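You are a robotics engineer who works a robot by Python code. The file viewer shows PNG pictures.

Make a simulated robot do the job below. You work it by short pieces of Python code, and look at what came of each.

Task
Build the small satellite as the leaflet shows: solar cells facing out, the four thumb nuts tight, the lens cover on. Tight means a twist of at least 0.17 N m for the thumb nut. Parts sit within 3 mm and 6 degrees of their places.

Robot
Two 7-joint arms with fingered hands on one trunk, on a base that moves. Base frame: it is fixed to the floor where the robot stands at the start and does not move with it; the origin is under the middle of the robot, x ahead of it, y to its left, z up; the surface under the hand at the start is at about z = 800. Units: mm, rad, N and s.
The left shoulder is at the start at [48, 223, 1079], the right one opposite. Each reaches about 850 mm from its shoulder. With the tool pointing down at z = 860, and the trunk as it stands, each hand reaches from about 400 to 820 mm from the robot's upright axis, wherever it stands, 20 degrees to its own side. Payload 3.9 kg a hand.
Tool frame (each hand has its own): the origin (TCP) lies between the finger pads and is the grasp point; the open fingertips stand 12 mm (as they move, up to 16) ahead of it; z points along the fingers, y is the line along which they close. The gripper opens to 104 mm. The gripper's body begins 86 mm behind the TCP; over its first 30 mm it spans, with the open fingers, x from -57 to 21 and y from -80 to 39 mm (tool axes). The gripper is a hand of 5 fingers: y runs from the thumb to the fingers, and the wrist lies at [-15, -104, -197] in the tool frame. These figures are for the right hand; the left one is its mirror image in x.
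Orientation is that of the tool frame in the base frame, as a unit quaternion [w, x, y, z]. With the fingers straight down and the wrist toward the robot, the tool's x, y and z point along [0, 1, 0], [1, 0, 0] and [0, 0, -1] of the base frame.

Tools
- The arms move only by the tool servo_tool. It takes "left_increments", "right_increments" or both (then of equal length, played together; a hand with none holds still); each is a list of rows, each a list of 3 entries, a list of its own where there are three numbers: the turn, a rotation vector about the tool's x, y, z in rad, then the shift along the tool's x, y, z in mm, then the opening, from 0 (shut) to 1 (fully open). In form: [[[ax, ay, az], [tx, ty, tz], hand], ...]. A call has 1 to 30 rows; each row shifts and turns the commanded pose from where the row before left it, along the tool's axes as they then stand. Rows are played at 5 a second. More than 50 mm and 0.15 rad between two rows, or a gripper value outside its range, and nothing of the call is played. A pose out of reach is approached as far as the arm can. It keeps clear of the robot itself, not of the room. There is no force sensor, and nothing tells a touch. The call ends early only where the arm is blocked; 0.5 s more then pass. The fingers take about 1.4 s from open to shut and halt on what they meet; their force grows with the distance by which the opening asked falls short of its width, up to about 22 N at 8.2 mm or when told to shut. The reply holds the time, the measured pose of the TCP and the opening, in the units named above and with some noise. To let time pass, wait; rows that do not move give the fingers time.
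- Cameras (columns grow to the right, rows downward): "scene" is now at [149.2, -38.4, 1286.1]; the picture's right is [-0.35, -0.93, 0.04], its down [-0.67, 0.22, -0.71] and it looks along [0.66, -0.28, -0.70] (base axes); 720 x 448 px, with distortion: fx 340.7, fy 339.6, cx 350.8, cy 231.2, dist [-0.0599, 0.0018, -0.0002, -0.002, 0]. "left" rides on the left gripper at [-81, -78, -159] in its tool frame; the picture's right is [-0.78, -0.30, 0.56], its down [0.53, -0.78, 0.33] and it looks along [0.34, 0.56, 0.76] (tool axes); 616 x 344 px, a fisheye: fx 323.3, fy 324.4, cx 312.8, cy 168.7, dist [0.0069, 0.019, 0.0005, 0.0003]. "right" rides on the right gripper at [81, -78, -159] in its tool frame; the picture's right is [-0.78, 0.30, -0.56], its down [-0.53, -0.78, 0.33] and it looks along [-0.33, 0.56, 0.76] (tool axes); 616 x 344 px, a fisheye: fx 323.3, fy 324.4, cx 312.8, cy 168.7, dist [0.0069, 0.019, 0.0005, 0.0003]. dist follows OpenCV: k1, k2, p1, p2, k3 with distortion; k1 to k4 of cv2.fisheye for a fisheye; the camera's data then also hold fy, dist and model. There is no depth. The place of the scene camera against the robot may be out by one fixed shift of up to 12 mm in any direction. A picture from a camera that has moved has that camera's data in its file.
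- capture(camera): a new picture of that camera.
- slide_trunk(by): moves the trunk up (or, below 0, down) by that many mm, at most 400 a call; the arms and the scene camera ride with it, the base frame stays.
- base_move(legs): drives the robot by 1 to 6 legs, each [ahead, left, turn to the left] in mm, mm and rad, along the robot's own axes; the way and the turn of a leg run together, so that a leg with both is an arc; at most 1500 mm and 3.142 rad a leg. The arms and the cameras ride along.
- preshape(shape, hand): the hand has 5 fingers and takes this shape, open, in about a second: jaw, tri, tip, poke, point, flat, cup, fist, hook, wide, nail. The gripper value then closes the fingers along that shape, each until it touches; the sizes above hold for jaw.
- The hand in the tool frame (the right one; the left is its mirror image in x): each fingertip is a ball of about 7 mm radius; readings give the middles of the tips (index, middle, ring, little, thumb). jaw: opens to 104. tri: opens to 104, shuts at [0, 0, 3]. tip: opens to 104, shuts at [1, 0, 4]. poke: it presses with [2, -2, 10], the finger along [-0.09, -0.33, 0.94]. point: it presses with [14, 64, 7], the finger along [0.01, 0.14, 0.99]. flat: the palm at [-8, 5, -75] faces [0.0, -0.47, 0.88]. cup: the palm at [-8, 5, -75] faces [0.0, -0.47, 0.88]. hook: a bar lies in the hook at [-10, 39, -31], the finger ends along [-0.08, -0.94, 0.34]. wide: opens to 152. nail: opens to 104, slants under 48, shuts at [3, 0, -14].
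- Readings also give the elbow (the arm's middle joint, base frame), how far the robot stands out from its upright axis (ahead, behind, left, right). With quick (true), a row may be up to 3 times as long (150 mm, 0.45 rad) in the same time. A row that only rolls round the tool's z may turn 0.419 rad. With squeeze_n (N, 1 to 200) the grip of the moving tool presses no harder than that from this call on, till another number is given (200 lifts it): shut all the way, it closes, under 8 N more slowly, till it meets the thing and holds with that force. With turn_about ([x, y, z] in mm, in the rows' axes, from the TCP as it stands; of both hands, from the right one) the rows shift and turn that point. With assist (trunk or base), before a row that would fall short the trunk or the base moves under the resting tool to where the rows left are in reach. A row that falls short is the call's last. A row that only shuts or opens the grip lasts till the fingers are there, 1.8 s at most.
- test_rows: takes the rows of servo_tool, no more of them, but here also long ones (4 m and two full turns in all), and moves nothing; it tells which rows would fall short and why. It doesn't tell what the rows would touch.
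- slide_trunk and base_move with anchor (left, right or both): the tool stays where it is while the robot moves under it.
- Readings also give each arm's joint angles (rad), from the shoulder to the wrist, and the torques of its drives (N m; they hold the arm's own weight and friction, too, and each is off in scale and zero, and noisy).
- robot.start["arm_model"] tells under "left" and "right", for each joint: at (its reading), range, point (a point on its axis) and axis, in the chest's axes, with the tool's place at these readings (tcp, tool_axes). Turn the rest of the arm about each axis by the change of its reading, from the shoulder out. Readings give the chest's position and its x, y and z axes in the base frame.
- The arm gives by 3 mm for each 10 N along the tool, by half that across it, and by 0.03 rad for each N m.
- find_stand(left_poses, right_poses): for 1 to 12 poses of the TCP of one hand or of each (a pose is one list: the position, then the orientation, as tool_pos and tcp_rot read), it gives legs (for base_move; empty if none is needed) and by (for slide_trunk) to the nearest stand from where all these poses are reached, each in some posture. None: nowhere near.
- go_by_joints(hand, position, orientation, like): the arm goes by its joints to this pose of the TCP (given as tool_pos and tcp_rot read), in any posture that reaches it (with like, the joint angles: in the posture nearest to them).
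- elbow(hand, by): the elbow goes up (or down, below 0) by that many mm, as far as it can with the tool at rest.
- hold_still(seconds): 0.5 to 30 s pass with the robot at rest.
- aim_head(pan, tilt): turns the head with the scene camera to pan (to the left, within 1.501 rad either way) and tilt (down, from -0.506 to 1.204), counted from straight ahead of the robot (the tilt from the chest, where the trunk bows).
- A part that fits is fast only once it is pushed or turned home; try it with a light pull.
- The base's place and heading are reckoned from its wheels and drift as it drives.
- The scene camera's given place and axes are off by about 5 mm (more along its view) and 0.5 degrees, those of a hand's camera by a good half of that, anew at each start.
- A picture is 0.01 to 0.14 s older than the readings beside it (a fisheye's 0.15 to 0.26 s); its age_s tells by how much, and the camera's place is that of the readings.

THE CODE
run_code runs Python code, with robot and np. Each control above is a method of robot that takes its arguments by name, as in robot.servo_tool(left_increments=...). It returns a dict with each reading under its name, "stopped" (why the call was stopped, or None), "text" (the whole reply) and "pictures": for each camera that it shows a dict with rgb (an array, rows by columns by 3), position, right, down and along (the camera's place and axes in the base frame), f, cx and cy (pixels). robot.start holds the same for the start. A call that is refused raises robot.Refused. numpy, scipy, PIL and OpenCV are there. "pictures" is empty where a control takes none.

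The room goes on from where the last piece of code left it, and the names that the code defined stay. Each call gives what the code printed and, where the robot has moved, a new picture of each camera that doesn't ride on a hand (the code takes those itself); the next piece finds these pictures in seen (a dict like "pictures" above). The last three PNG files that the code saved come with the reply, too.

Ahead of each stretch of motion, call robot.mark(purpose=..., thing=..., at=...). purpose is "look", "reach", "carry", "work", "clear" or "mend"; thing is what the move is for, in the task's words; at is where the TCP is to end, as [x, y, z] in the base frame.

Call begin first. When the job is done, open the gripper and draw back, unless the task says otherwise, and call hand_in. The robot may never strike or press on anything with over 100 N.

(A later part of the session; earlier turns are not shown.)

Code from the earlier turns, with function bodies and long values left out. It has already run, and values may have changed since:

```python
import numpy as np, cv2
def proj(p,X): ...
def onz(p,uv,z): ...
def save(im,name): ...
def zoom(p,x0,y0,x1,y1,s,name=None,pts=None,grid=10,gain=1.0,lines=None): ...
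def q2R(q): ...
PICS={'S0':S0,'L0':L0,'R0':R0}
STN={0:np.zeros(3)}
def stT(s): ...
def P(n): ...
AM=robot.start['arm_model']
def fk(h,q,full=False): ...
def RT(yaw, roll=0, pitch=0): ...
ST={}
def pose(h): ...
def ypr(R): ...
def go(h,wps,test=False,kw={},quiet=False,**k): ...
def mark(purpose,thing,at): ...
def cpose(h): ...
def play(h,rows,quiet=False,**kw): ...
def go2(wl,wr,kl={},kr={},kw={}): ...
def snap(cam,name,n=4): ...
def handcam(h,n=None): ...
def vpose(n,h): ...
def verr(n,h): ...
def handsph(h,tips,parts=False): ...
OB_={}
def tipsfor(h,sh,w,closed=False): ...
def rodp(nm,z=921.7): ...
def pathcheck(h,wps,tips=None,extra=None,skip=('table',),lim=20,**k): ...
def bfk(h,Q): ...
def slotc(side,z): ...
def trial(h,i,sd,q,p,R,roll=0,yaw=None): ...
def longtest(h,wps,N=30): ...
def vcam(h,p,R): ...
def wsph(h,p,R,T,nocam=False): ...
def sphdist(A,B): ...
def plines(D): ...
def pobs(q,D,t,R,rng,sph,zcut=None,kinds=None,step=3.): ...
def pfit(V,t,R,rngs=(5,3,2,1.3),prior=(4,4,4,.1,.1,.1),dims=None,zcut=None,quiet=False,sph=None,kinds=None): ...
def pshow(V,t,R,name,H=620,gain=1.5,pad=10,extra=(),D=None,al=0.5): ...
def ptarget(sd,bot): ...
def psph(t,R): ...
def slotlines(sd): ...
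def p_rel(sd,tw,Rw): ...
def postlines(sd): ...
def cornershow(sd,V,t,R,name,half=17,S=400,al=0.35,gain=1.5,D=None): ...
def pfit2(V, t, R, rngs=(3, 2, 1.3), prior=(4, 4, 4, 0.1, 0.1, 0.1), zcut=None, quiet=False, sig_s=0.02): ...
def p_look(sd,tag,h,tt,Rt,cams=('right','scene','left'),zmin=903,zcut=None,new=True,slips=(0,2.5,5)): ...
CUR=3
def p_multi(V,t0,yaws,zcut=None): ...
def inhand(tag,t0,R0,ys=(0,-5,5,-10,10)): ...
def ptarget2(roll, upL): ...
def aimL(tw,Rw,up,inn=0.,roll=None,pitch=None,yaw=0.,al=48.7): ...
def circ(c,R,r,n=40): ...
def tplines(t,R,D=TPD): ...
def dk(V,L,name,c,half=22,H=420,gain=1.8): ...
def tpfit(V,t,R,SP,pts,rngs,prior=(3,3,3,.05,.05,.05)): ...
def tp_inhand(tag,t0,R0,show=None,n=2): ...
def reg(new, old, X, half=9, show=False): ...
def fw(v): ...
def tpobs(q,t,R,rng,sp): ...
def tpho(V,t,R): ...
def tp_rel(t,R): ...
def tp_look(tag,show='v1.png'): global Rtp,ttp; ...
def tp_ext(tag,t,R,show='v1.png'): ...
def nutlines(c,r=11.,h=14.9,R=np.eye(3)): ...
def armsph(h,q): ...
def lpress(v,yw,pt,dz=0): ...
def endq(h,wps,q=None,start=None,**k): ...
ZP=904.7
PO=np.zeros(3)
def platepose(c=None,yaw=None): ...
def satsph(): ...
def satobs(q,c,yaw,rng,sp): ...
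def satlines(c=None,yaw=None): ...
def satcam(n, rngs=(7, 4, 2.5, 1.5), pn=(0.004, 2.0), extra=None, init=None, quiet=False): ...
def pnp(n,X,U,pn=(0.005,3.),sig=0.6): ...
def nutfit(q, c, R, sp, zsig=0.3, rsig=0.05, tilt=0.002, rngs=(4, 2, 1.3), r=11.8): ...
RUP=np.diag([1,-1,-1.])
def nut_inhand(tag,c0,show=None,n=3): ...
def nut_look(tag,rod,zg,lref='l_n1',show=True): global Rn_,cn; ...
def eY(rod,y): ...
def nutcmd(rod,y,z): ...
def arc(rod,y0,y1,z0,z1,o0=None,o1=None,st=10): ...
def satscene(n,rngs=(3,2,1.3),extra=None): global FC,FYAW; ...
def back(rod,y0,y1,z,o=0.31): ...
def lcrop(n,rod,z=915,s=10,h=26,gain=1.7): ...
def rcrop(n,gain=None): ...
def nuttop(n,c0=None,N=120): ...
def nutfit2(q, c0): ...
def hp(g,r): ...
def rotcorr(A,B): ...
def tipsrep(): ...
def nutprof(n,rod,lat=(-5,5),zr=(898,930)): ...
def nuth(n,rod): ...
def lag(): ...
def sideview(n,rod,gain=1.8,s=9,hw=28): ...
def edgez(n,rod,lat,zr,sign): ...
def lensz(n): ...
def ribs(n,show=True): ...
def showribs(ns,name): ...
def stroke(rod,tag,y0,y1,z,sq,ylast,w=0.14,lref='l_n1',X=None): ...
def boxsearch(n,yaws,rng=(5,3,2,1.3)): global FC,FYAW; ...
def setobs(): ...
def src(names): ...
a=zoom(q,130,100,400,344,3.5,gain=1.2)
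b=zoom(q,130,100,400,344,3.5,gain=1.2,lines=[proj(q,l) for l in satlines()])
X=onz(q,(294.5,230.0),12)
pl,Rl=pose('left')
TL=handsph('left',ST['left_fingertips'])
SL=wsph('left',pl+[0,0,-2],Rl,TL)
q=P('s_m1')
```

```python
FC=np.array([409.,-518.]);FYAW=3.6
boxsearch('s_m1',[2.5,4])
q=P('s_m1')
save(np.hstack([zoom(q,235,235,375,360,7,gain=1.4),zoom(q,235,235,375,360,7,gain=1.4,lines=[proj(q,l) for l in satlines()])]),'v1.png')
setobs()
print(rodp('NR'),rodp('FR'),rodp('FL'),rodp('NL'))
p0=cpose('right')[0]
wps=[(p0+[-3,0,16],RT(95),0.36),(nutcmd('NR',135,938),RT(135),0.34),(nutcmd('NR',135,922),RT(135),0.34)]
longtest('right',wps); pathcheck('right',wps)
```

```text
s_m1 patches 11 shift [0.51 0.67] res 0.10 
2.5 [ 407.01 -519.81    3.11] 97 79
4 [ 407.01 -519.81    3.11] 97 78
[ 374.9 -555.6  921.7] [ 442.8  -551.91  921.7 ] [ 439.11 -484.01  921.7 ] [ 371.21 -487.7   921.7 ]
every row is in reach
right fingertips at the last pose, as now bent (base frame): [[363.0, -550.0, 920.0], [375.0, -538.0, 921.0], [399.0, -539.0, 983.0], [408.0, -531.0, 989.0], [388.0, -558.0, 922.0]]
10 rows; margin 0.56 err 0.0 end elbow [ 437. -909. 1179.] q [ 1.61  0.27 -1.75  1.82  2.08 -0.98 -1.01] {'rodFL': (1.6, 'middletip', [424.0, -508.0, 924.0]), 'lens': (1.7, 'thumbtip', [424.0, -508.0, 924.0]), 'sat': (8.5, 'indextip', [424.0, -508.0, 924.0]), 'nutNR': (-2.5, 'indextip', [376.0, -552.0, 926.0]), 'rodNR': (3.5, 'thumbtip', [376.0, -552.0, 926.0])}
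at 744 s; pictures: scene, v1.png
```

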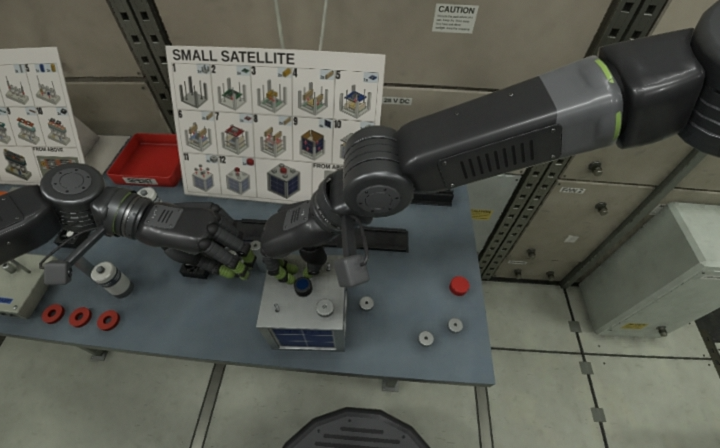

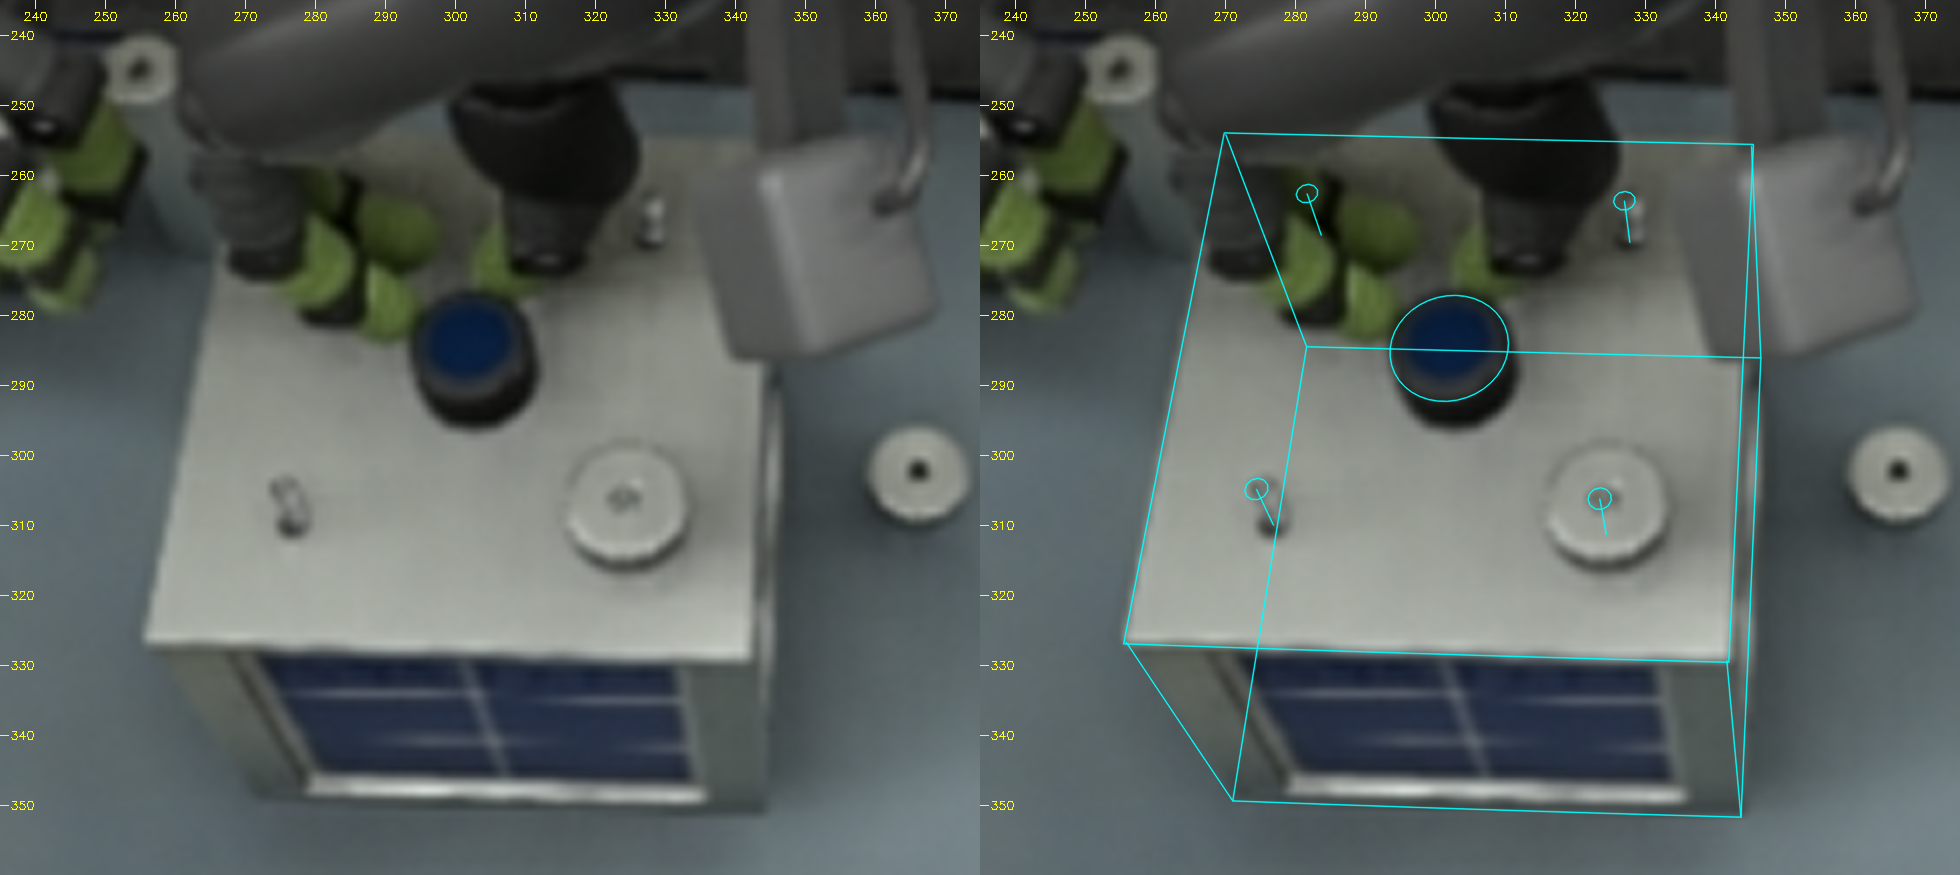

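```python
ks=[k for k in PICS if k.startswith('r_') and PICS[k]['state']['t']>560]
for k in ks:
    s=PICS[k]['state']; f=np.array(s['right_fingertips']); R=stT(STN[CUR])[0]@q2R(s['right_tcp_rot'])
    print(k,s['t'],'yaw %.0f'%ypr(R)[0],'z',s['right_tool_pos'][2],'w',s['right_grip_width'],f[0],f[1],f[4],s['right_joint torques'][4:])
for i in range(7): print(i,AM['right']['axis'][i],AM['right']['range'][i])
q=np.array(ST['right_joint angles']); p,Rt,J=fk('right',q,True); print([np.round(Rt.T@a,2) for o,a in J],[np.round(Rt.T@(o-p)) for o,a in J])
```

```text
r_n3 570.8 yaw 168 z 940.7 w 17.0 [ 7.9 15.6  3.9] [-9.  15.8  3.5] [  0.4 -17.    3.2] [0.78, 0.04, 0.11]
r_n0 562.7 yaw 150 z 850.5 w 35.1 [ 7.9 23.5  3.9] [-9.5 25.1  3.8] [  0.3 -25.6   3.4] [0.69, 0.11, 0.11]
r_n1 565.1 yaw 150 z 814.7 w 35.1 [ 7.9 23.5  3.9] [-9.5 25.1  3.8] [  0.3 -25.6   3.4] [0.74, 0.06, 0.11]
r_n2 567.4 yaw 150 z 813.7 w 22.5 [ 8.2 16.5  2.5] [-8.  17.   4.8] [  0.4 -16.    2.5] [0.62, -0.05, 0.14]
r_n4 572.5 yaw 168 z 940.4 w 16.8 [ 7.9 15.6  3.9] [-9.  15.8  3.5] [  0.4 -17.    3.2] [0.77, 0.06, 0.08]
r_n5 574.5 yaw 168 z 933.8 w 18.1 [ 7.6 14.3  2.6] [-8.9 15.1  3.2] [ -0.8 -16.7   3.1] [0.78, 0.04, 0.09]
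r_n6 577.3 yaw 168 z 925.2 w 16.7 [ 7.6 14.3  2.6] [-8.  15.3  3.9] [ -0.5 -18.3   2.9] [1.17, 0.05, 0.12]
r_n7 579.0 yaw 168 z 922.7 w 17.2 [ 7.6 14.3  2.6] [-8.  15.3  3.9] [ -0.5 -18.3   2.9] [0.64, 0.03, 0.13]
r_n8 584.1 yaw 18 z 922.0 w 16.9 [ 7.6 14.4  4.1] [-9.1 15.   4.2] [  0.9 -15.9   2.7] [0.14, -0.4, -0.02]
r_n9 590.5 yaw 168 z 920.8 w 31.0 [ 9.1 23.1  4.3] [-8.7 22.7  4. ] [  0.5 -24.3   2.9] [0.72, -0.04, 0.11]
r_n10 591.8 yaw 168 z 920.6 w 17.0 [ 9.7 14.3  3.5] [-7.5 16.   3.6] [ -0.3 -16.8   3.3] [0.92, -0.02, 0.09]
r_n11 597.0 yaw 18 z 920.0 w 15.3 [10.  13.1  3.7] [-9.3 13.2  3.1] [  0.  -13.5   2.1] [-0.24, -1.0, -0.08]
r_n12a 602.9 yaw 168 z 920.6 w 31.2 [ 7.8 22.4  4. ] [-8.3 22.6  4.6] [  0.2 -23.8   3.2] [0.77, -0.04, 0.11]
r_n12b 604.2 yaw 168 z 920.3 w 16.7 [ 8.2 13.5  4.1] [-9.7 16.1  4. ] [ -0.4 -16.9   2.7] [0.85, 0.02, 0.13]
r_n12c 609.1 yaw 18 z 921.7 w 16.4 [ 8.1 15.8  3.2] [-9.7 16.1  4. ] [  1.6 -15.9   2.9] [0.03, -0.62, 0.02]
r_n13a 615.2 yaw 176 z 920.7 w 31.5 [ 9.2 23.   3.8] [-8.1 23.2  4.5] [  0.  -23.7   2.7] [0.7, -0.13, 0.11]
r_n13b 616.5 yaw 176 z 921.0 w 17.6 [ 7.8 14.2  2.7] [-9.3 14.9  3.1] [ -0.4 -17.4   2.6] [1.3, 0.09, 0.08]
r_n13c 621.5 yaw 8 z 921.9 w 16.0 [ 8.4 14.3  4.3] [-8.1 17.3  4.1] [  0.6 -15.5   3. ] [-0.34, -0.73, 0.04]
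r_n14b 629.0 yaw 172 z 919.7 w 20.4 [ 9.  14.7  3.1] [-9.1 14.6  2.2] [ -0.2 -16.8   2.4] [1.47, -0.19, 0.16]
r_n14c 631.3 yaw 118 z 919.4 w 19.6 [ 9.1 14.4  2.6] [-8.8 14.7  3.1] [ -0.2 -16.8   2.4] [0.68, 0.49, 0.24]
r_n14d 633.4 yaw 64 z 919.6 w 20.0 [ 9.  14.4  3.3] [-9.2 16.1  2.9] [  1.7 -14.1   1.9] [-0.72, 0.68, 0.19]
r_n14e 635.6 yaw 10 z 921.7 w 12.9 [ 8.9 13.2  4. ] [-8.3 11.9  3.3] [ -0.2 -11.9   2.2] [-0.63, -0.37, 0.08]
r_n14f 635.6 yaw 10 z 921.7 w 12.9 [ 8.9 13.2  4. ] [-8.3 11.9  3.3] [ -0.2 -11.9   2.2] [-0.63, -0.37, 0.08]
r_n15a 641.7 yaw 171 z 919.9 w 33.8 [ 9.2 22.1  4. ] [-9.  23.9  4.3] [  0.5 -24.4   3.1] [0.66, -0.1, 0.08]
r_n15b 642.8 yaw 171 z 918.5 w 21.9 [ 7.8 14.2  2.8] [-9.3 16.   2.6] [  0.1 -15.6   1.8] [1.24, 0.07, 0.09]
r_n15c 645.7 yaw 91 z 920.7 w 19.2 [ 9.1 14.2  2.8] [-10.6  16.7   3.5] [  0.9 -14.3   2. ] [-0.36, 0.31, 0.06]
r_n15d 649.2 yaw 14 z 920.8 w 15.7 [ 8.5 12.5  2.7] [-7.8 15.3  2.8] [  0.9 -11.6   1. ] [0.25, -0.97, -0.05]
r_n16a 655.2 yaw 167 z 919.9 w 33.2 [ 9.3 22.6  4.6] [-8.9 23.2  4.1] [  0.  -24.3   2.8] [0.69, 0.05, 0.11]
r_n16b 656.8 yaw 166 z 918.9 w 23.1 [ 8.5 15.2  3.6] [-8.7 14.7  2.8] [ -0.2 -18.4   1.6] [1.61, -0.01, 0.18]
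r_n16c 658.9 yaw 116 z 919.2 w 19.2 [ 7.9 13.9  4.1] [-9.5 14.9  3.4] [  0.9 -16.8   2.6] [0.8, 0.57, 0.2]
r_n16d 660.9 yaw 67 z 920.5 w 18.0 [ 7.8 14.3  2.7] [-8.7 15.1  3.7] [ -0.3 -15.1   3.8] [-0.34, 0.28, 0.21]
r_n16e 662.8 yaw 16 z 919.3 w 17.7 [ 7.9 15.   4.2] [-8.7 15.1  3.7] [  1.  -15.7   3.2] [-0.08, 0.0, 0.06]
r_n17a 662.8 yaw 16 z 919.3 w 17.7 [ 7.9 15.   4.2] [-8.7 15.1  3.7] [  1.  -15.7   3.2] [-0.08, 0.0, 0.06]
r_n17b 664.4 yaw 10 z 919.4 w 17.7 [ 7.9 15.   4.2] [-8.7 15.1  3.7] [  1.  -15.7   3.2] [-0.34, -0.33, 0.04]
r_n17c 666.2 yaw 4 z 919.1 w 17.7 [ 8.2 14.   4.1] [-8.7 15.1  3.7] [  1.  -15.7   3.2] [0.01, -0.17, 0.06]
r_n18a 672.3 yaw 170 z 919.2 w 32.7 [ 8.7 23.   4.2] [-9.3 22.8  4.6] [  0.4 -23.7   2.5] [0.65, 0.01, 0.07]
r_n18b 673.6 yaw 170 z 918.6 w 18.4 [ 8.4 13.7  2.9] [-8.5 13.4  2.7] [  0.7 -16.7   2.9] [1.26, -0.07, 0.1]
r_n18c 678.7 yaw 10 z 918.8 w 20.0 [ 8.6 14.9  2.7] [-8.3 15.3  2.6] [  0.2 -16.2   2.9] [-0.42, 0.0, 0.16]
r_n19a 684.7 yaw 170 z 920.0 w 32.2 [ 9.5 23.3  2.7] [-8.7 22.5  3.8] [ -0.1 -25.1   3.8] [0.65, -0.04, 0.1]
r_n19b 686.0 yaw 171 z 921.8 w 17.3 [ 7.8 13.9  2.7] [-8.5 13.7  4.5] [ -0.3 -18.    2.8] [1.38, 0.07, 0.1]
r_n19c 690.9 yaw 10 z 921.5 w 17.9 [ 9.5 14.4  3.7] [-9.3 15.   3.9] [ -0.3 -16.3   2.1] [0.1, -0.54, -0.02]
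r_n20a 697.0 yaw 171 z 920.1 w 33.5 [ 9.6 22.2  3.7] [-8.2 23.6  4. ] [ -0.9 -23.6   3.5] [0.66, -0.11, 0.09]
r_n20b 698.1 yaw 171 z 920.0 w 19.8 [ 7.4 14.7  3.3] [-8.9 14.9  3.4] [  0.  -16.5   2.3] [1.33, -0.02, 0.15]
r_n20c 703.0 yaw 11 z 927.7 w 12.2 [ 8.  12.1  3.6] [-9.7 10.7  2.8] [-1.1 -9.3  0.9] [0.2, 0.33, 0.04]
r_n21 712.1 yaw 11 z 928.9 w 11.5 [ 9.6 10.9  3. ] [-9.7 10.7  2.8] [ -0.1 -10.5   2.3] [0.57, 0.15, -0.06]
r_n22 717.5 yaw 100 z 935.8 w 31.0 [ 9.2 23.5  3.7] [-8.8 23.2  4.6] [  0.1 -24.7   3. ] [0.06, 0.72, 0.09]
r_n23 721.5 yaw 53 z 922.8 w 31.7 [ 9.2 23.5  3.7] [-9.8 23.2  2.5] [  0.1 -24.7   3. ] [-0.06, -0.24, 0.07]
r_n24 726.0 yaw 151 z 930.8 w 31.1 [ 9.2 23.5  3.7] [-9.1 23.1  4.1] [  0.1 -24.7   3. ] [0.69, 0.22, 0.13]
r_n25o 727.5 yaw 151 z 917.7 w 31.1 [ 9.2 23.5  3.7] [-9.1 23.1  4.1] [  0.1 -24.7   3. ] [0.68, 0.17, 0.11]
r_n25a 730.8 yaw 151 z 920.9 w 10.2 [ 9.  12.9  3.7] [-9.1  9.5  3. ] [ -1.1 -13.4   3.2] [0.44, -0.13, 0.11]
r_n25b 732.5 yaw 144 z 920.0 w 8.0 [ 7.6 10.1  4.1] [-8.  10.2  4.2] [-0.8 -4.6  0.2] [-0.37, -0.51, 0.1]
r_n25c 733.8 yaw 137 z 921.2 w 7.6 [ 9.  11.   3.4] [-8.  10.2  4.2] [-1.1 -8.9  2.5] [-0.47, -1.03, 0.16]
r_n25d 735.5 yaw 130 z 921.1 w 9.5 [ 9.  11.   3.4] [-8.  10.2  4.2] [  0.5 -13.    2.7] [-0.23, -1.15, 0.19]
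r_n26 735.5 yaw 130 z 921.1 w 9.5 [ 9.  11.   3.4] [-8.  10.2  4.2] [  0.5 -13.    2.7] [-0.23, -1.15, 0.19]
r_n27 739.6 yaw 93 z 933.1 w 36.7 [ 8.6 24.7  4.5] [-8.1 26.1  4.3] [  0.  -27.2   3.2] [0.02, 0.77, 0.07]
r_m0 739.6 yaw 93 z 933.1 w 36.7 [ 8.6 24.7  4.5] [-8.1 26.1  4.3] [  0.  -27.2   3.2] [0.02, 0.77, 0.07]
r_m1 743.9 yaw 91 z 921.7 w 11.4 [ 9.4 11.2  3.7] [-8.3 10.9  3.4] [ -3.2 -12.5   1.5] [0.24, 0.76, 0.23]
0 [-0.0003, -1.0, 0.0024] [-1.15192, 2.96706]
1 [-0.9574, -0.0004, -0.2886] [-0.40143, 2.56563]
2 [0.0539, -0.9826, -0.1776] [-2.56563, 2.56563]
3 [-0.9083, -0.1222, 0.4] [0.03491, 2.51327]
4 [0.3801, 0.1578, 0.9114] [-2.86234, 2.86234]
5 [0.1183, -0.9855, 0.1213] [-2.00713, 2.00713]
6 [0.7014, -0.0036, -0.7128] [-3.00197, 3.00197]
[array([ 0.01, -1.  ,  0.  ]), array([-0.22,  0.  ,  0.97]), array([-0.96, -0.19, -0.22]), array([ 0.12,  0.42, -0.9 ]), array([0.04, 0.9 , 0.43]), array([-1.  ,  0.07, -0.05]), array([-0. ,  0.6,  0.8])] [array([ 311., -265., -262.]), array([ 312., -335., -262.]), array([ 218., -353., -283.]), array([  -7., -379., -325.]), array([ -23., -290., -286.]), array([ -15., -105., -197.]), array([ -15.,  -71., -153.])]
at 744 s; pictures: none, as the robot has not moved
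```

```python
def wristM(s,h='right'):
    q=np.array(s[h+'_joint angles']); p,Rt,J=fk(h,q,True); A=np.array([Rt.T@a for o,a in J[4:]]); return A,np.array(s[h+'_joint torques'][4:])
rh=np.array([15,104,197.]); RW=rh/1000; rh/=np.linalg.norm(rh)
free=['r_n0','r_n1','r_n9','r_n12a','r_n13a','r_n15a','r_n16a','r_n18a','r_n19a','r_n20a','r_n22','r_n24','r_n25o','r_n27','r_n3','r_n4']
# all free-air states with the tool straight down
FS=[]
for k,p in PICS.items():
    s=p.get('state')
    if not s or 'right_joint torques' not in s: continue
    R=q2R(s['right_tcp_rot'])
    if k in free: FS.append(s)
As=np.vstack([wristM(s)[0] for s in FS]); Ts=np.concatenate([wristM(s)[1] for s in FS]); Z=np.tile(np.eye(3),(len(FS),1))
x=np.linalg.lstsq(np.vstack([np.c_[As,Z],np.c_[np.zeros((3,3)),np.eye(3)*0.5]]),np.r_[Ts,0,0,0],rcond=None)[0]; MG,TZ=x[:3],x[3:]; print(MG,TZ,(np.c_[As,Z]@x-Ts).reshape(-1,3).std(0))
def wrench(s):
    A,t=wristM(s); M=np.linalg.solve(A.T@A+1e-4*np.eye(3),A.T@(t-TZ-A@MG)); mz=M@rh/rh[2]; Fp=np.cross(M-[0,0,mz],RW)/(RW@RW); return mz,Fp
for k in ks:
    s=PICS[k]['state']; mz,F=wrench(s); print(k,'yaw %.0f'%ypr(stT(STN[CUR])[0]@q2R(s['right_tcp_rot']))[0],'Mz %.2f'%mz,np.round(F,1))
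r=robot.capture(camera='scene'); print(r.keys(), r.get('t'), r.get('right_joint torques'))
```

```text
[-0.75  0.06  0.03] [-0.04  0.01  0.04] [0.04 0.04 0.02]
r_n3 yaw 168 Mz 0.01 [ 0.   0.3 -0.1]
r_n0 yaw 150 Mz 0.02 [-0.1 -0.   0. ]
r_n1 yaw 150 Mz 0.01 [ 0.   0.2 -0.1]
r_n2 yaw 150 Mz 0.04 [ 0.5 -0.4  0.2]
r_n4 yaw 168 Mz -0.02 [-0.1  0.2 -0.1]
r_n5 yaw 168 Mz -0.01 [-0.   0.3 -0.1]
r_n6 yaw 168 Mz -0.01 [ 0.   1.8 -1. ]
r_n7 yaw 168 Mz 0.04 [ 0.1 -0.3  0.2]
r_n8 yaw 18 Mz 0.02 [-2.1 -3.3  1.9]
r_n9 yaw 168 Mz 0.00 [ 0.2 -0.  -0. ]
r_n10 yaw 168 Mz -0.03 [ 0.1  0.8 -0.4]
r_n11 yaw 18 Mz -0.00 [-4.4 -1.   0.9]
r_n12a yaw 168 Mz 0.00 [ 0.2  0.2 -0.1]
r_n12b yaw 168 Mz 0.03 [-0.   0.5 -0.3]
r_n12c yaw 18 Mz 0.08 [-2.8 -2.4  1.5]
r_n13a yaw 176 Mz 0.01 [ 0.2 -0.   0. ]
r_n13b yaw 176 Mz -0.02 [-1.1  2.3 -1.1]
r_n13c yaw 8 Mz 0.04 [-2.4 -0.5  0.4]
r_n14b yaw 172 Mz -0.00 [ 0.3  3.  -1.6]
r_n14c yaw 118 Mz 0.09 [ 1.6  0.6 -0.4]
r_n14d yaw 64 Mz 0.04 [ 0.8  1.9 -1. ]
r_n14e yaw 10 Mz -0.00 [-0.4 -0.2  0.1]
r_n14f yaw 10 Mz -0.00 [-0.4 -0.2  0.1]
r_n15a yaw 171 Mz -0.03 [ 0.1 -0.2  0.1]
r_n15b yaw 171 Mz -0.02 [-0.7  2.1 -1.1]
r_n15c yaw 91 Mz 0.10 [-3.  -0.5  0.5]
r_n15d yaw 14 Mz 0.07 [-4.6 -2.2  1.5]
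r_n16a yaw 167 Mz 0.03 [-0.2 -0.1  0.1]
r_n16b yaw 166 Mz 0.02 [ 0.2  3.6 -1.9]
r_n16c yaw 116 Mz -0.00 [ 2.3  1.4 -0.9]
r_n16d yaw 67 Mz 0.14 [ 0.1 -0.5  0.2]
r_n16e yaw 16 Mz 0.02 [-0.1 -2.8  1.5]
r_n17a yaw 16 Mz 0.02 [-0.1 -2.8  1.5]
r_n17b yaw 10 Mz -0.01 [-0.9 -1.3  0.7]
r_n17c yaw 4 Mz 0.05 [-0.9 -2.8  1.5]
r_n18a yaw 170 Mz -0.02 [-0.3 -0.2  0.1]
r_n18b yaw 170 Mz -0.04 [-0.   2.2 -1.2]
r_n18c yaw 10 Mz 0.08 [ 0.7 -1.7  0.8]
r_n19a yaw 170 Mz 0.01 [-0.  -0.2  0.1]
r_n19b yaw 171 Mz -0.02 [-0.7  2.7 -1.4]
r_n19c yaw 10 Mz 0.02 [-2.6 -2.3  1.4]
r_n20a yaw 171 Mz -0.02 [ 0.2 -0.2  0.1]
r_n20b yaw 171 Mz 0.02 [-0.2  2.5 -1.3]
r_n20c yaw 11 Mz -0.01 [ 0.6 -4.4  2.3]
r_n21 yaw 11 Mz -0.04 [-1.  -5.3  2.9]
r_n22 yaw 100 Mz -0.01 [-0.  -0.1  0.1]
r_n23 yaw 53 Mz 0.08 [-1.1 -3.   1.7]
r_n24 yaw 151 Mz 0.04 [-0.   0.1 -0.1]
r_n25o yaw 151 Mz 0.01 [ 0.  0. -0.]
r_n25a yaw 151 Mz -0.00 [ 1.  -1.3  0.6]
r_n25b yaw 144 Mz 0.05 [ 1.4 -5.3  2.7]
r_n25c yaw 137 Mz 0.10 [ 2.9 -7.1  3.5]
r_n25d yaw 130 Mz 0.11 [ 3.3 -7.   3.4]
r_n26 yaw 130 Mz 0.11 [ 3.3 -7.   3.4]
r_n27 yaw 93 Mz -0.04 [ 0.1  0.  -0. ]
r_m0 yaw 93 Mz -0.04 [ 0.1  0.  -0. ]
r_m1 yaw 91 Mz 0.10 [ 1.5 -0.1 -0. ]
dict_keys(['stopped', 'text', 'taken', 'pictures']) None None
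at 744 s; pictures: none, as the robot has not moved
```

```python
mark('reach','thumb nut (near right)',nutcmd('NR',140,922))
p0=cpose('right')[0]
wps=[(p0+[-1,0,17],RT(91),0.17,12),(nutcmd('NR',140,937),RT(140),0.33,20)]
go('right',wps,blend=6,w=0.13)
snap('scene','s_m2');snap('right','r_m2');snap('left','l_m2')
satscene('s_m2'); satcam('r_m2',rngs=(4,2.5,1.5),pn=(0.003,1.5)); verr('r_m2','right')
q=P('s_m2'); qr=P('r_m2')
save(np.hstack([zoom(q,235,235,375,360,6,gain=1.4,lines=[proj(q,l) for l in satlines()])[:750],zoom(qr,200,94,450,344,3,gain=1.3,lines=[proj(qr,l) for l in satlines()])[:750]]),'v1.png')
print(wrench(ST))
```

```text
right t 746.5 pos [ 374.9  -554.94  940.2 ] ypr [140.67   0.     0.  ] w 34.3 meas-cmd [-1.21 -3.39 -1.3 ] [-0.    0.    0.67] stopped None q [1.614, 0.253, -1.723, 1.792, 2.117, -1.065, -1.105]
s_m2 patches 11 shift [0.45 0.43] res 0.09 
box [ 407.06 -519.87    3.1 ] moved [ 0.06 -0.06 -0.01] n 101 good 83
r_m2 n 94 good 87 pn [ 1.45 -1.98 -0.26 -0.72  1.36 -1.76]
vision [ 374.5  -555.22  938.26] [140.68  -0.27   0.09] vis-cmd [-1.61 -3.66 -3.24] [ 0.15 -0.24  0.68]
(np.float64(-0.03582774565143894), array([-0.07,  0.15, -0.08]))
at 746 s; pictures: scene, v1.png
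```

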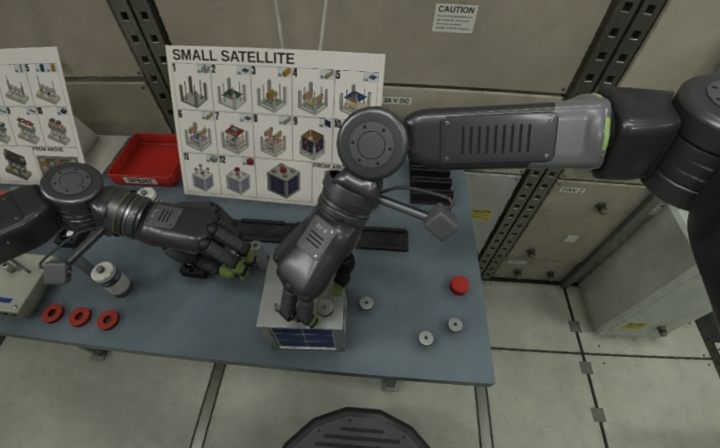

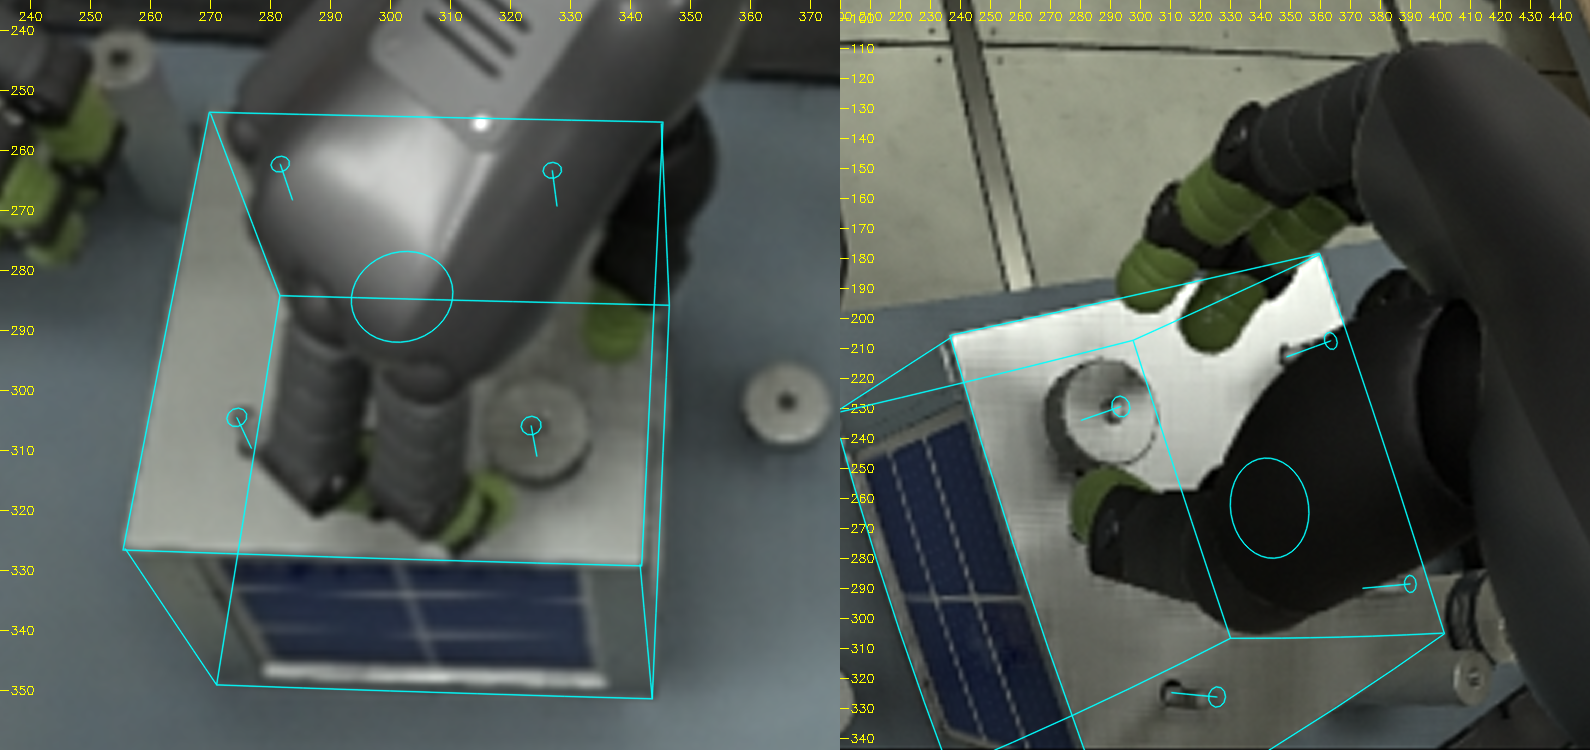

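```python
def lwrench(s,s0):
    A,t=wristM(s,'left'); A0,t0=wristM(s0,'left'); M=np.linalg.solve(A,t)-np.linalg.solve(A0,t0); f=np.array(s['left_fingertips']); r=((f[0]+f[1])/2-np.array([15,-104,-197.]))/1000; R=stT(STN[CUR])[0]@q2R(s['left_tcp_rot'])
    Mb=R@M; rb=R@r; u=np.cross(rb,[0,0,-1.]); return 'press %.1f N'%(Mb@u/(u@u)),'side moment %.2f'%Mb[2]
def lspot(v,yaw,tilt=30,e=(0.5,-4,-3.9)):
    R=RT(yaw+FYAW,0,-tilt); return fw([v[0],v[1],0])+[0,0,ZP+7]-R@[0,17.3,3.8]-np.array(e),R
cA,RL=lspot((0,43.5),-89); print(cA,cpose('left')[0])
setobs()
wps=[(cA+[0,0,11],RL,None,15),(cA+[0,0,1.5],RL,None,5)]
pathcheck('left',wps,lim=12)
TL=handsph('left',ST['left_fingertips']); SL=wsph('left',cA+[0.5,-4,-5],RL,TL)
for rod_ in ('NR','FR'): print(rod_,[(y,round(sphdist(wsph('right',rodp(rod_,917),RT(y),tipsfor('right','tri',32)),SL))) for y in range(10,171,20)])
mark('work','satellite box, steadied for the thumb nuts',cA)
go('left',wps,blend=6); SL0=dict(ST)
go('left',[(cA+[0,0,-3.3],RL,None,2)]); print(lwrench(ST,SL0),ST['left_fingertips'])
snap('scene','s_m3');snap('right','r_m3');snap('left','l_m3')
satscene('s_m3')
q=P('s_m3')
save(np.hstack([zoom(q,235,235,375,360,6,gain=1.4,lines=[proj(q,l) for l in satlines()])[:750],zoom(PICS['l_m3'],250,60,500,310,3,gain=1.5)[:750]]),'v1.png')
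```

```text
[ 403.   -455.59  910.24] [ 419.67 -417.11  927.77]
7 rows; margin 0.33 err 0.0 end elbow [ 180.  -80. 1119.] q [ 0.81  1.35 -1.2   2.08  2.48 -0.72 -1.53] {'sat': (4.7, 'indextip', [403.0, -456.0, 912.0])}
NR [(10, 44), (30, 33), (50, 27), (70, 25), (90, 21), (110, 27), (130, 22), (150, 23), (170, 33)]
FR [(10, 59), (30, 55), (50, 42), (70, 30), (90, 22), (110, 21), (130, 19), (150, 25), (170, 18)]
left t 748.2 pos [ 403.6  -456.14  909.8 ] ypr [-85.77  -0.2  -30.4 ] w 18.4 meas-cmd [ 0.6  -0.55 -1.94] [-0.42  0.17  0.12] stopped None q [0.777, 1.344, -1.189, 2.068, 2.499, -0.721, -1.557]
left t 749.5 pos [ 404.8  -456.44  907.5 ] ypr [-85.83   0.05 -30.52] w 19.6 meas-cmd [ 1.8  -0.85  0.56] [-0.52 -0.09  0.07] stopped None q [0.768, 1.34, -1.185, 2.063, 2.503, -0.719, -1.573]
('press 7.9 N', 'side moment 0.19') [[-8.7, 16.5, 4.2], [7.0, 19.6, 3.4], [24.5, -6.8, -54.7], [36.7, -7.6, -62.3], [0.5, -18.3, 3.5]]
s_m3 patches 10 shift [0.51 0.89] res 0.06 
box [ 407.14 -520.12    2.93] moved [ 0.08 -0.25 -0.18] n 89 good 74
at 750 s; pictures: scene, v1.png
```

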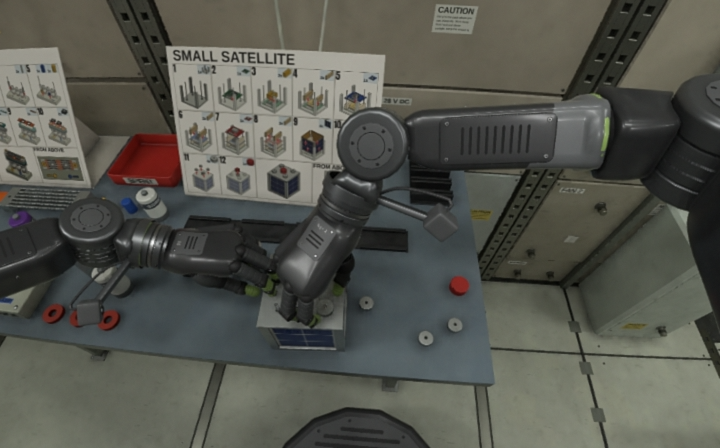

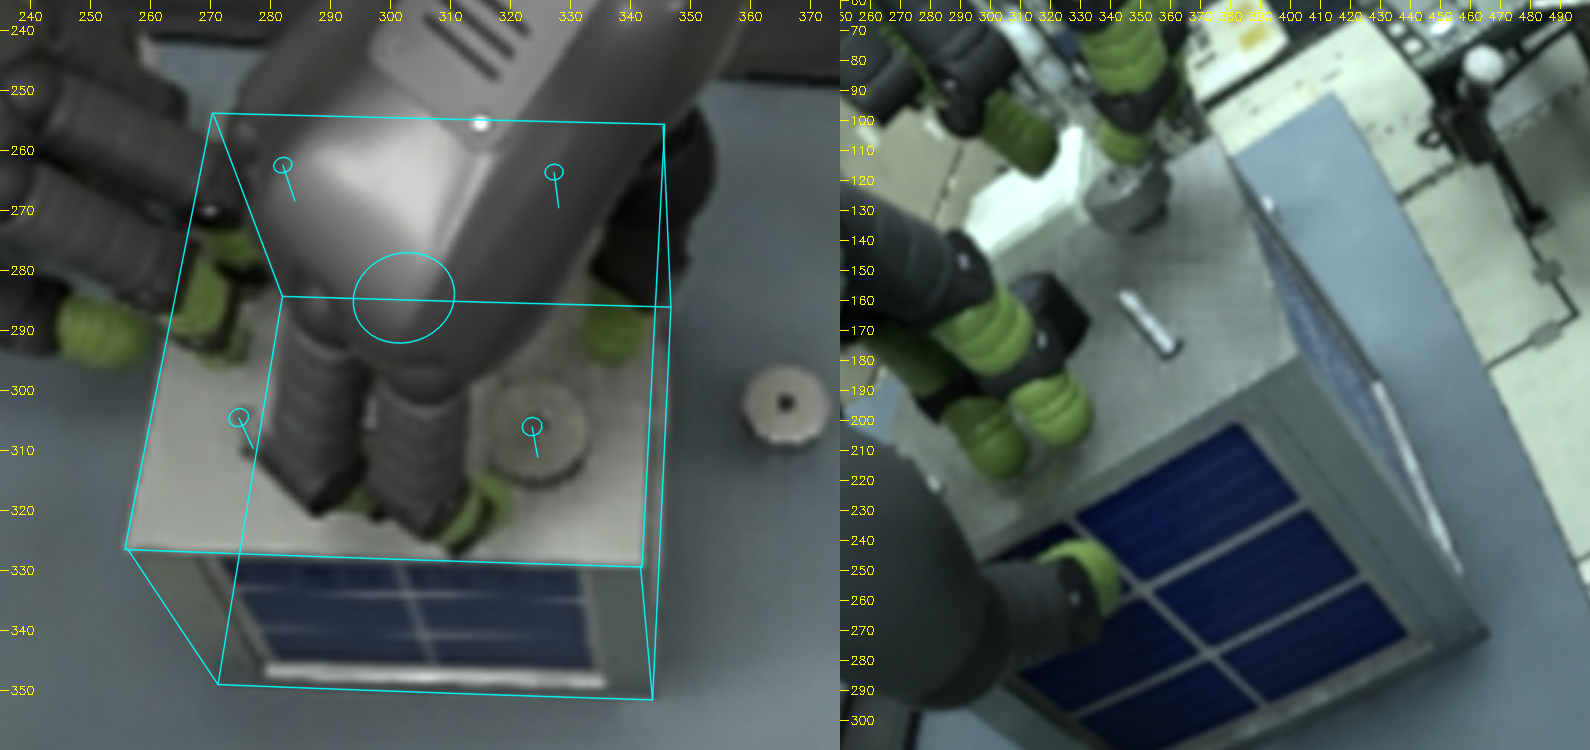

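```python
def nut_tool(n,zt,c0=(0,0),show=None):
    q=dict(handcam('right'),rgb=PICS[n]['rgb'],name='x'); c,_=nutfit2(q,np.array([c0[0],c0[1],zt])); c,_=nutfit2(q,c)
    if show:
        u=proj(q,c); save(zoom(q,u[0]-40,u[1]-40,u[0]+40,u[1]+40,9,gain=150/np.median(q['rgb'][int(u[1])-12:int(u[1])+12,int(u[0])-10:int(u[0])+10]),lines=[proj(q,l) for l in nutlines(c,11.7,10,RUP)]),show)
    return c
satcam('r_m3',rngs=(4,2.5,1.5),pn=(0.003,1.5)); verr('r_m3','right'); pv,Rv=vpose('r_m3','right')
c=nut_tool('r_m3',pv[2]-918.7,show='v1.png'); print(c, 'world',pv+Rv@c,'rod',rodp('NR'))
```

```text
r_m3 n 102 good 89 pn [ 1.78 -2.71 -1.83 -2.43  0.43 -3.47]
vision [ 373.24 -555.34  938.18] [140.51  -0.32   0.05] vis-cmd [-2.87 -3.79 -3.32] [ 0.21 -0.24  0.51]
[-0.2  -1.6  19.48] world [ 374.69 -556.13  918.7 ] rod [ 374.92 -555.81  921.7 ]
at 750 s; pictures: v1.png
```

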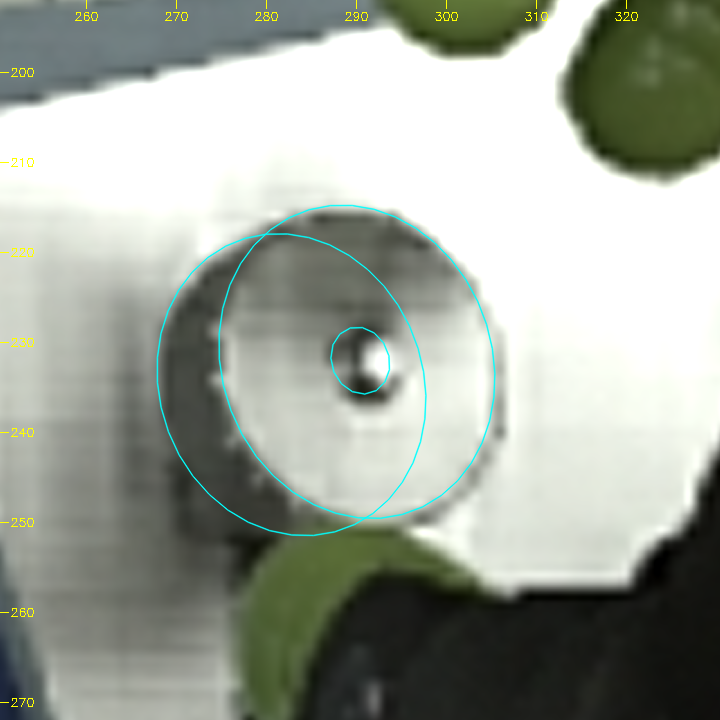

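```python
def rd(tag=''):
    mz,F=wrench(ST); f=np.array(ST['right_fingertips']); p,R=pose('right'); pc,Rc=cpose('right')
    print(tag,'t %.1f cmdyaw %.0f yaw %.1f Mz %.3f F'%(ST['t'],ypr(Rc)[0],ypr(R)[0],mz),np.round(F,1),'w',ST['right_grip_width'],f[0],f[1],f[4],'m-c',np.round(p-pc,1),lwrench(ST,SL0)); return mz
mark('work','thumb nut (near right), tightened',[377.3,-551.9,920.5])
go2([(cA+[0,0,-4.4],RL,None,0.5)],[([377.3,-551.9,920.5],RT(140),0.31,10)]); rd()
snap('right','r_m4');snap('left','l_m4')
c=nut_tool('r_m4',-1.4,show='v1.png'); print(c)
save(np.hstack([zoom(PICS['r_m4'],250,160,370,290,6,gain=1.2)[:750],zoom(PICS['l_m4'],300,80,400,180,7.5,gain=1.5)[:750]]),'v2.png')
```

```text
left t 750.6 pos [ 405.2  -456.34  907.3 ] ypr [-85.97  -0.03 -30.52] w 19.5 meas-cmd [ 2.2  -0.75  1.46] [-0.52 -0.01 -0.07] stopped None q [0.766, 1.339, -1.185, 2.061, 2.503, -0.719, -1.574]
right t 750.6 pos [ 377.7  -555.64  919.6 ] ypr [140.57  -0.05   0.15] w 32.8 meas-cmd [ 0.4  -3.74 -0.9 ] [-0.06 -0.15  0.57] stopped None q [1.571, 0.248, -1.745, 1.768, 2.084, -1.049, -1.127]
 t 750.6 cmdyaw 140 yaw 140.6 Mz -0.039 F [-0.1 -0.2  0.1] w 32.8 [ 8.9 23.9  4.2] [-9.5 23.7  3.9] [  0.3 -23.7   3.4] m-c [ 0.4 -3.7 -0.9] ('press 9.9 N', 'side moment 0.14')
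[ 0.5  0.5 -1.4]
at 751 s; pictures: scene, v1.png, v2.png
```

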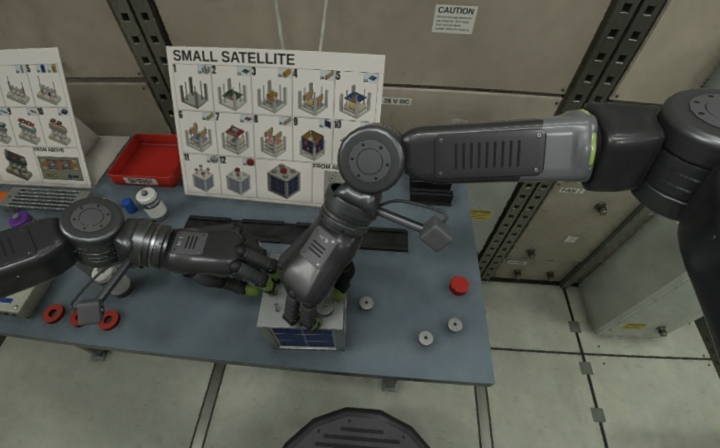

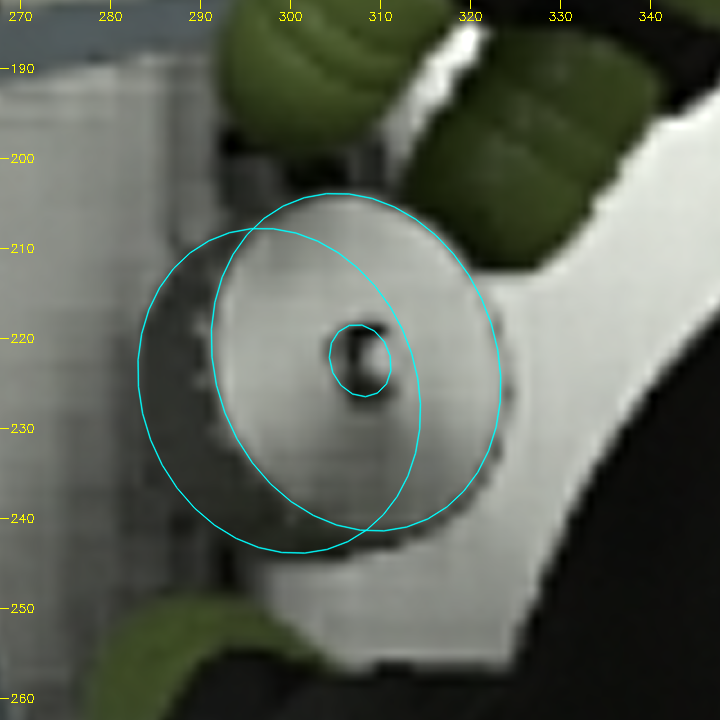

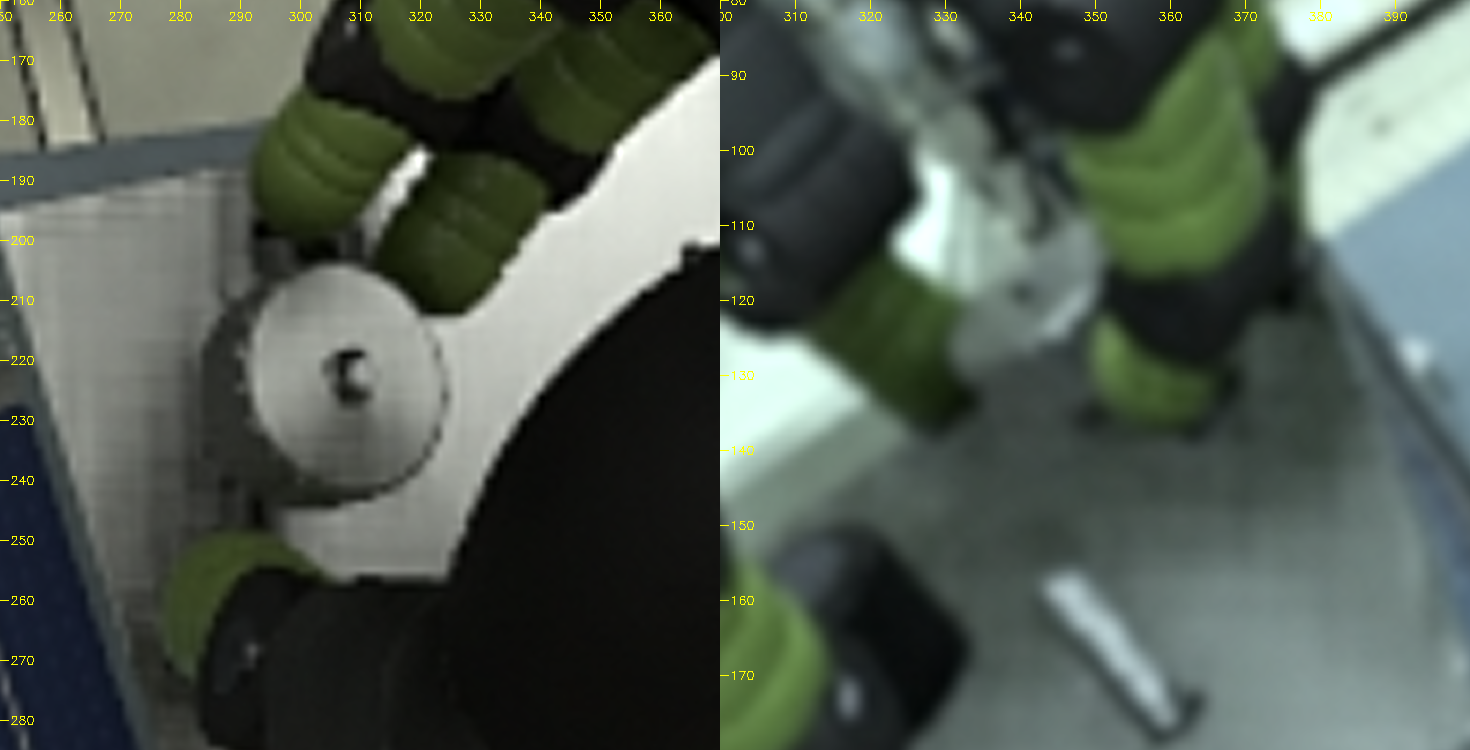

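```python
play('right',[[[0,0,0],[0,0,0],0.1]],quiet=True,squeeze_n=12); rd('closed'); snap('right','r_m5a')
PC=cpose('right')[0].copy()
def tw(y,rodn='NR',y0=140,dz=0,dxy=(0,0)):
    return PC+nutcmd(rodn,y,0)-nutcmd(rodn,y0,0)+[dxy[0],dxy[1],dz]
go('right',[(tw(133),RT(133),None)],w=0.06,quiet=True); rd(); snap('right','r_m5b')
go('right',[(tw(126),RT(126),None)],w=0.06,quiet=True); rd(); snap('right','r_m5c'); snap('left','l_m5c')
save(np.hstack([rcrop('r_m5'+k,1.2) for k in 'abc']),'v1.png'); showribs(['r_m5a','r_m5b','r_m5c'],'v2.png')
```

```text
closed t 751.9 cmdyaw 140 yaw 140.4 Mz 0.004 F [ 1.  -3.5  1.8] w 14.8 [ 9.6 13.2  3.3] [-8.7 13.4  4.1] [ -0.3 -16.4   2.5] m-c [ 0.2 -3.2  0.7] ('press 10.5 N', 'side moment 0.16')
 t 753.2 cmdyaw 133 yaw 133.8 Mz -0.031 F [-0.2 -2.8  1.5] w 12.0 [ 9.7 16.4  5. ] [-9.5  9.6  3.3] [  1.4 -10.7   1.3] m-c [ 0.2 -3.8  0.5] ('press 10.4 N', 'side moment 0.19')
 t 756.7 cmdyaw 126 yaw 127.1 Mz 0.127 F [ 1.  -0.3  0.1] w 9.7 [8.  9.4 3.2] [-9.   9.8  2.4] [-1.3 -9.7  1.7] m-c [ 1.1 -3.7 -1.5] ('press 9.8 N', 'side moment 0.21')
at 761 s; pictures: scene, v1.png, v2.png
```

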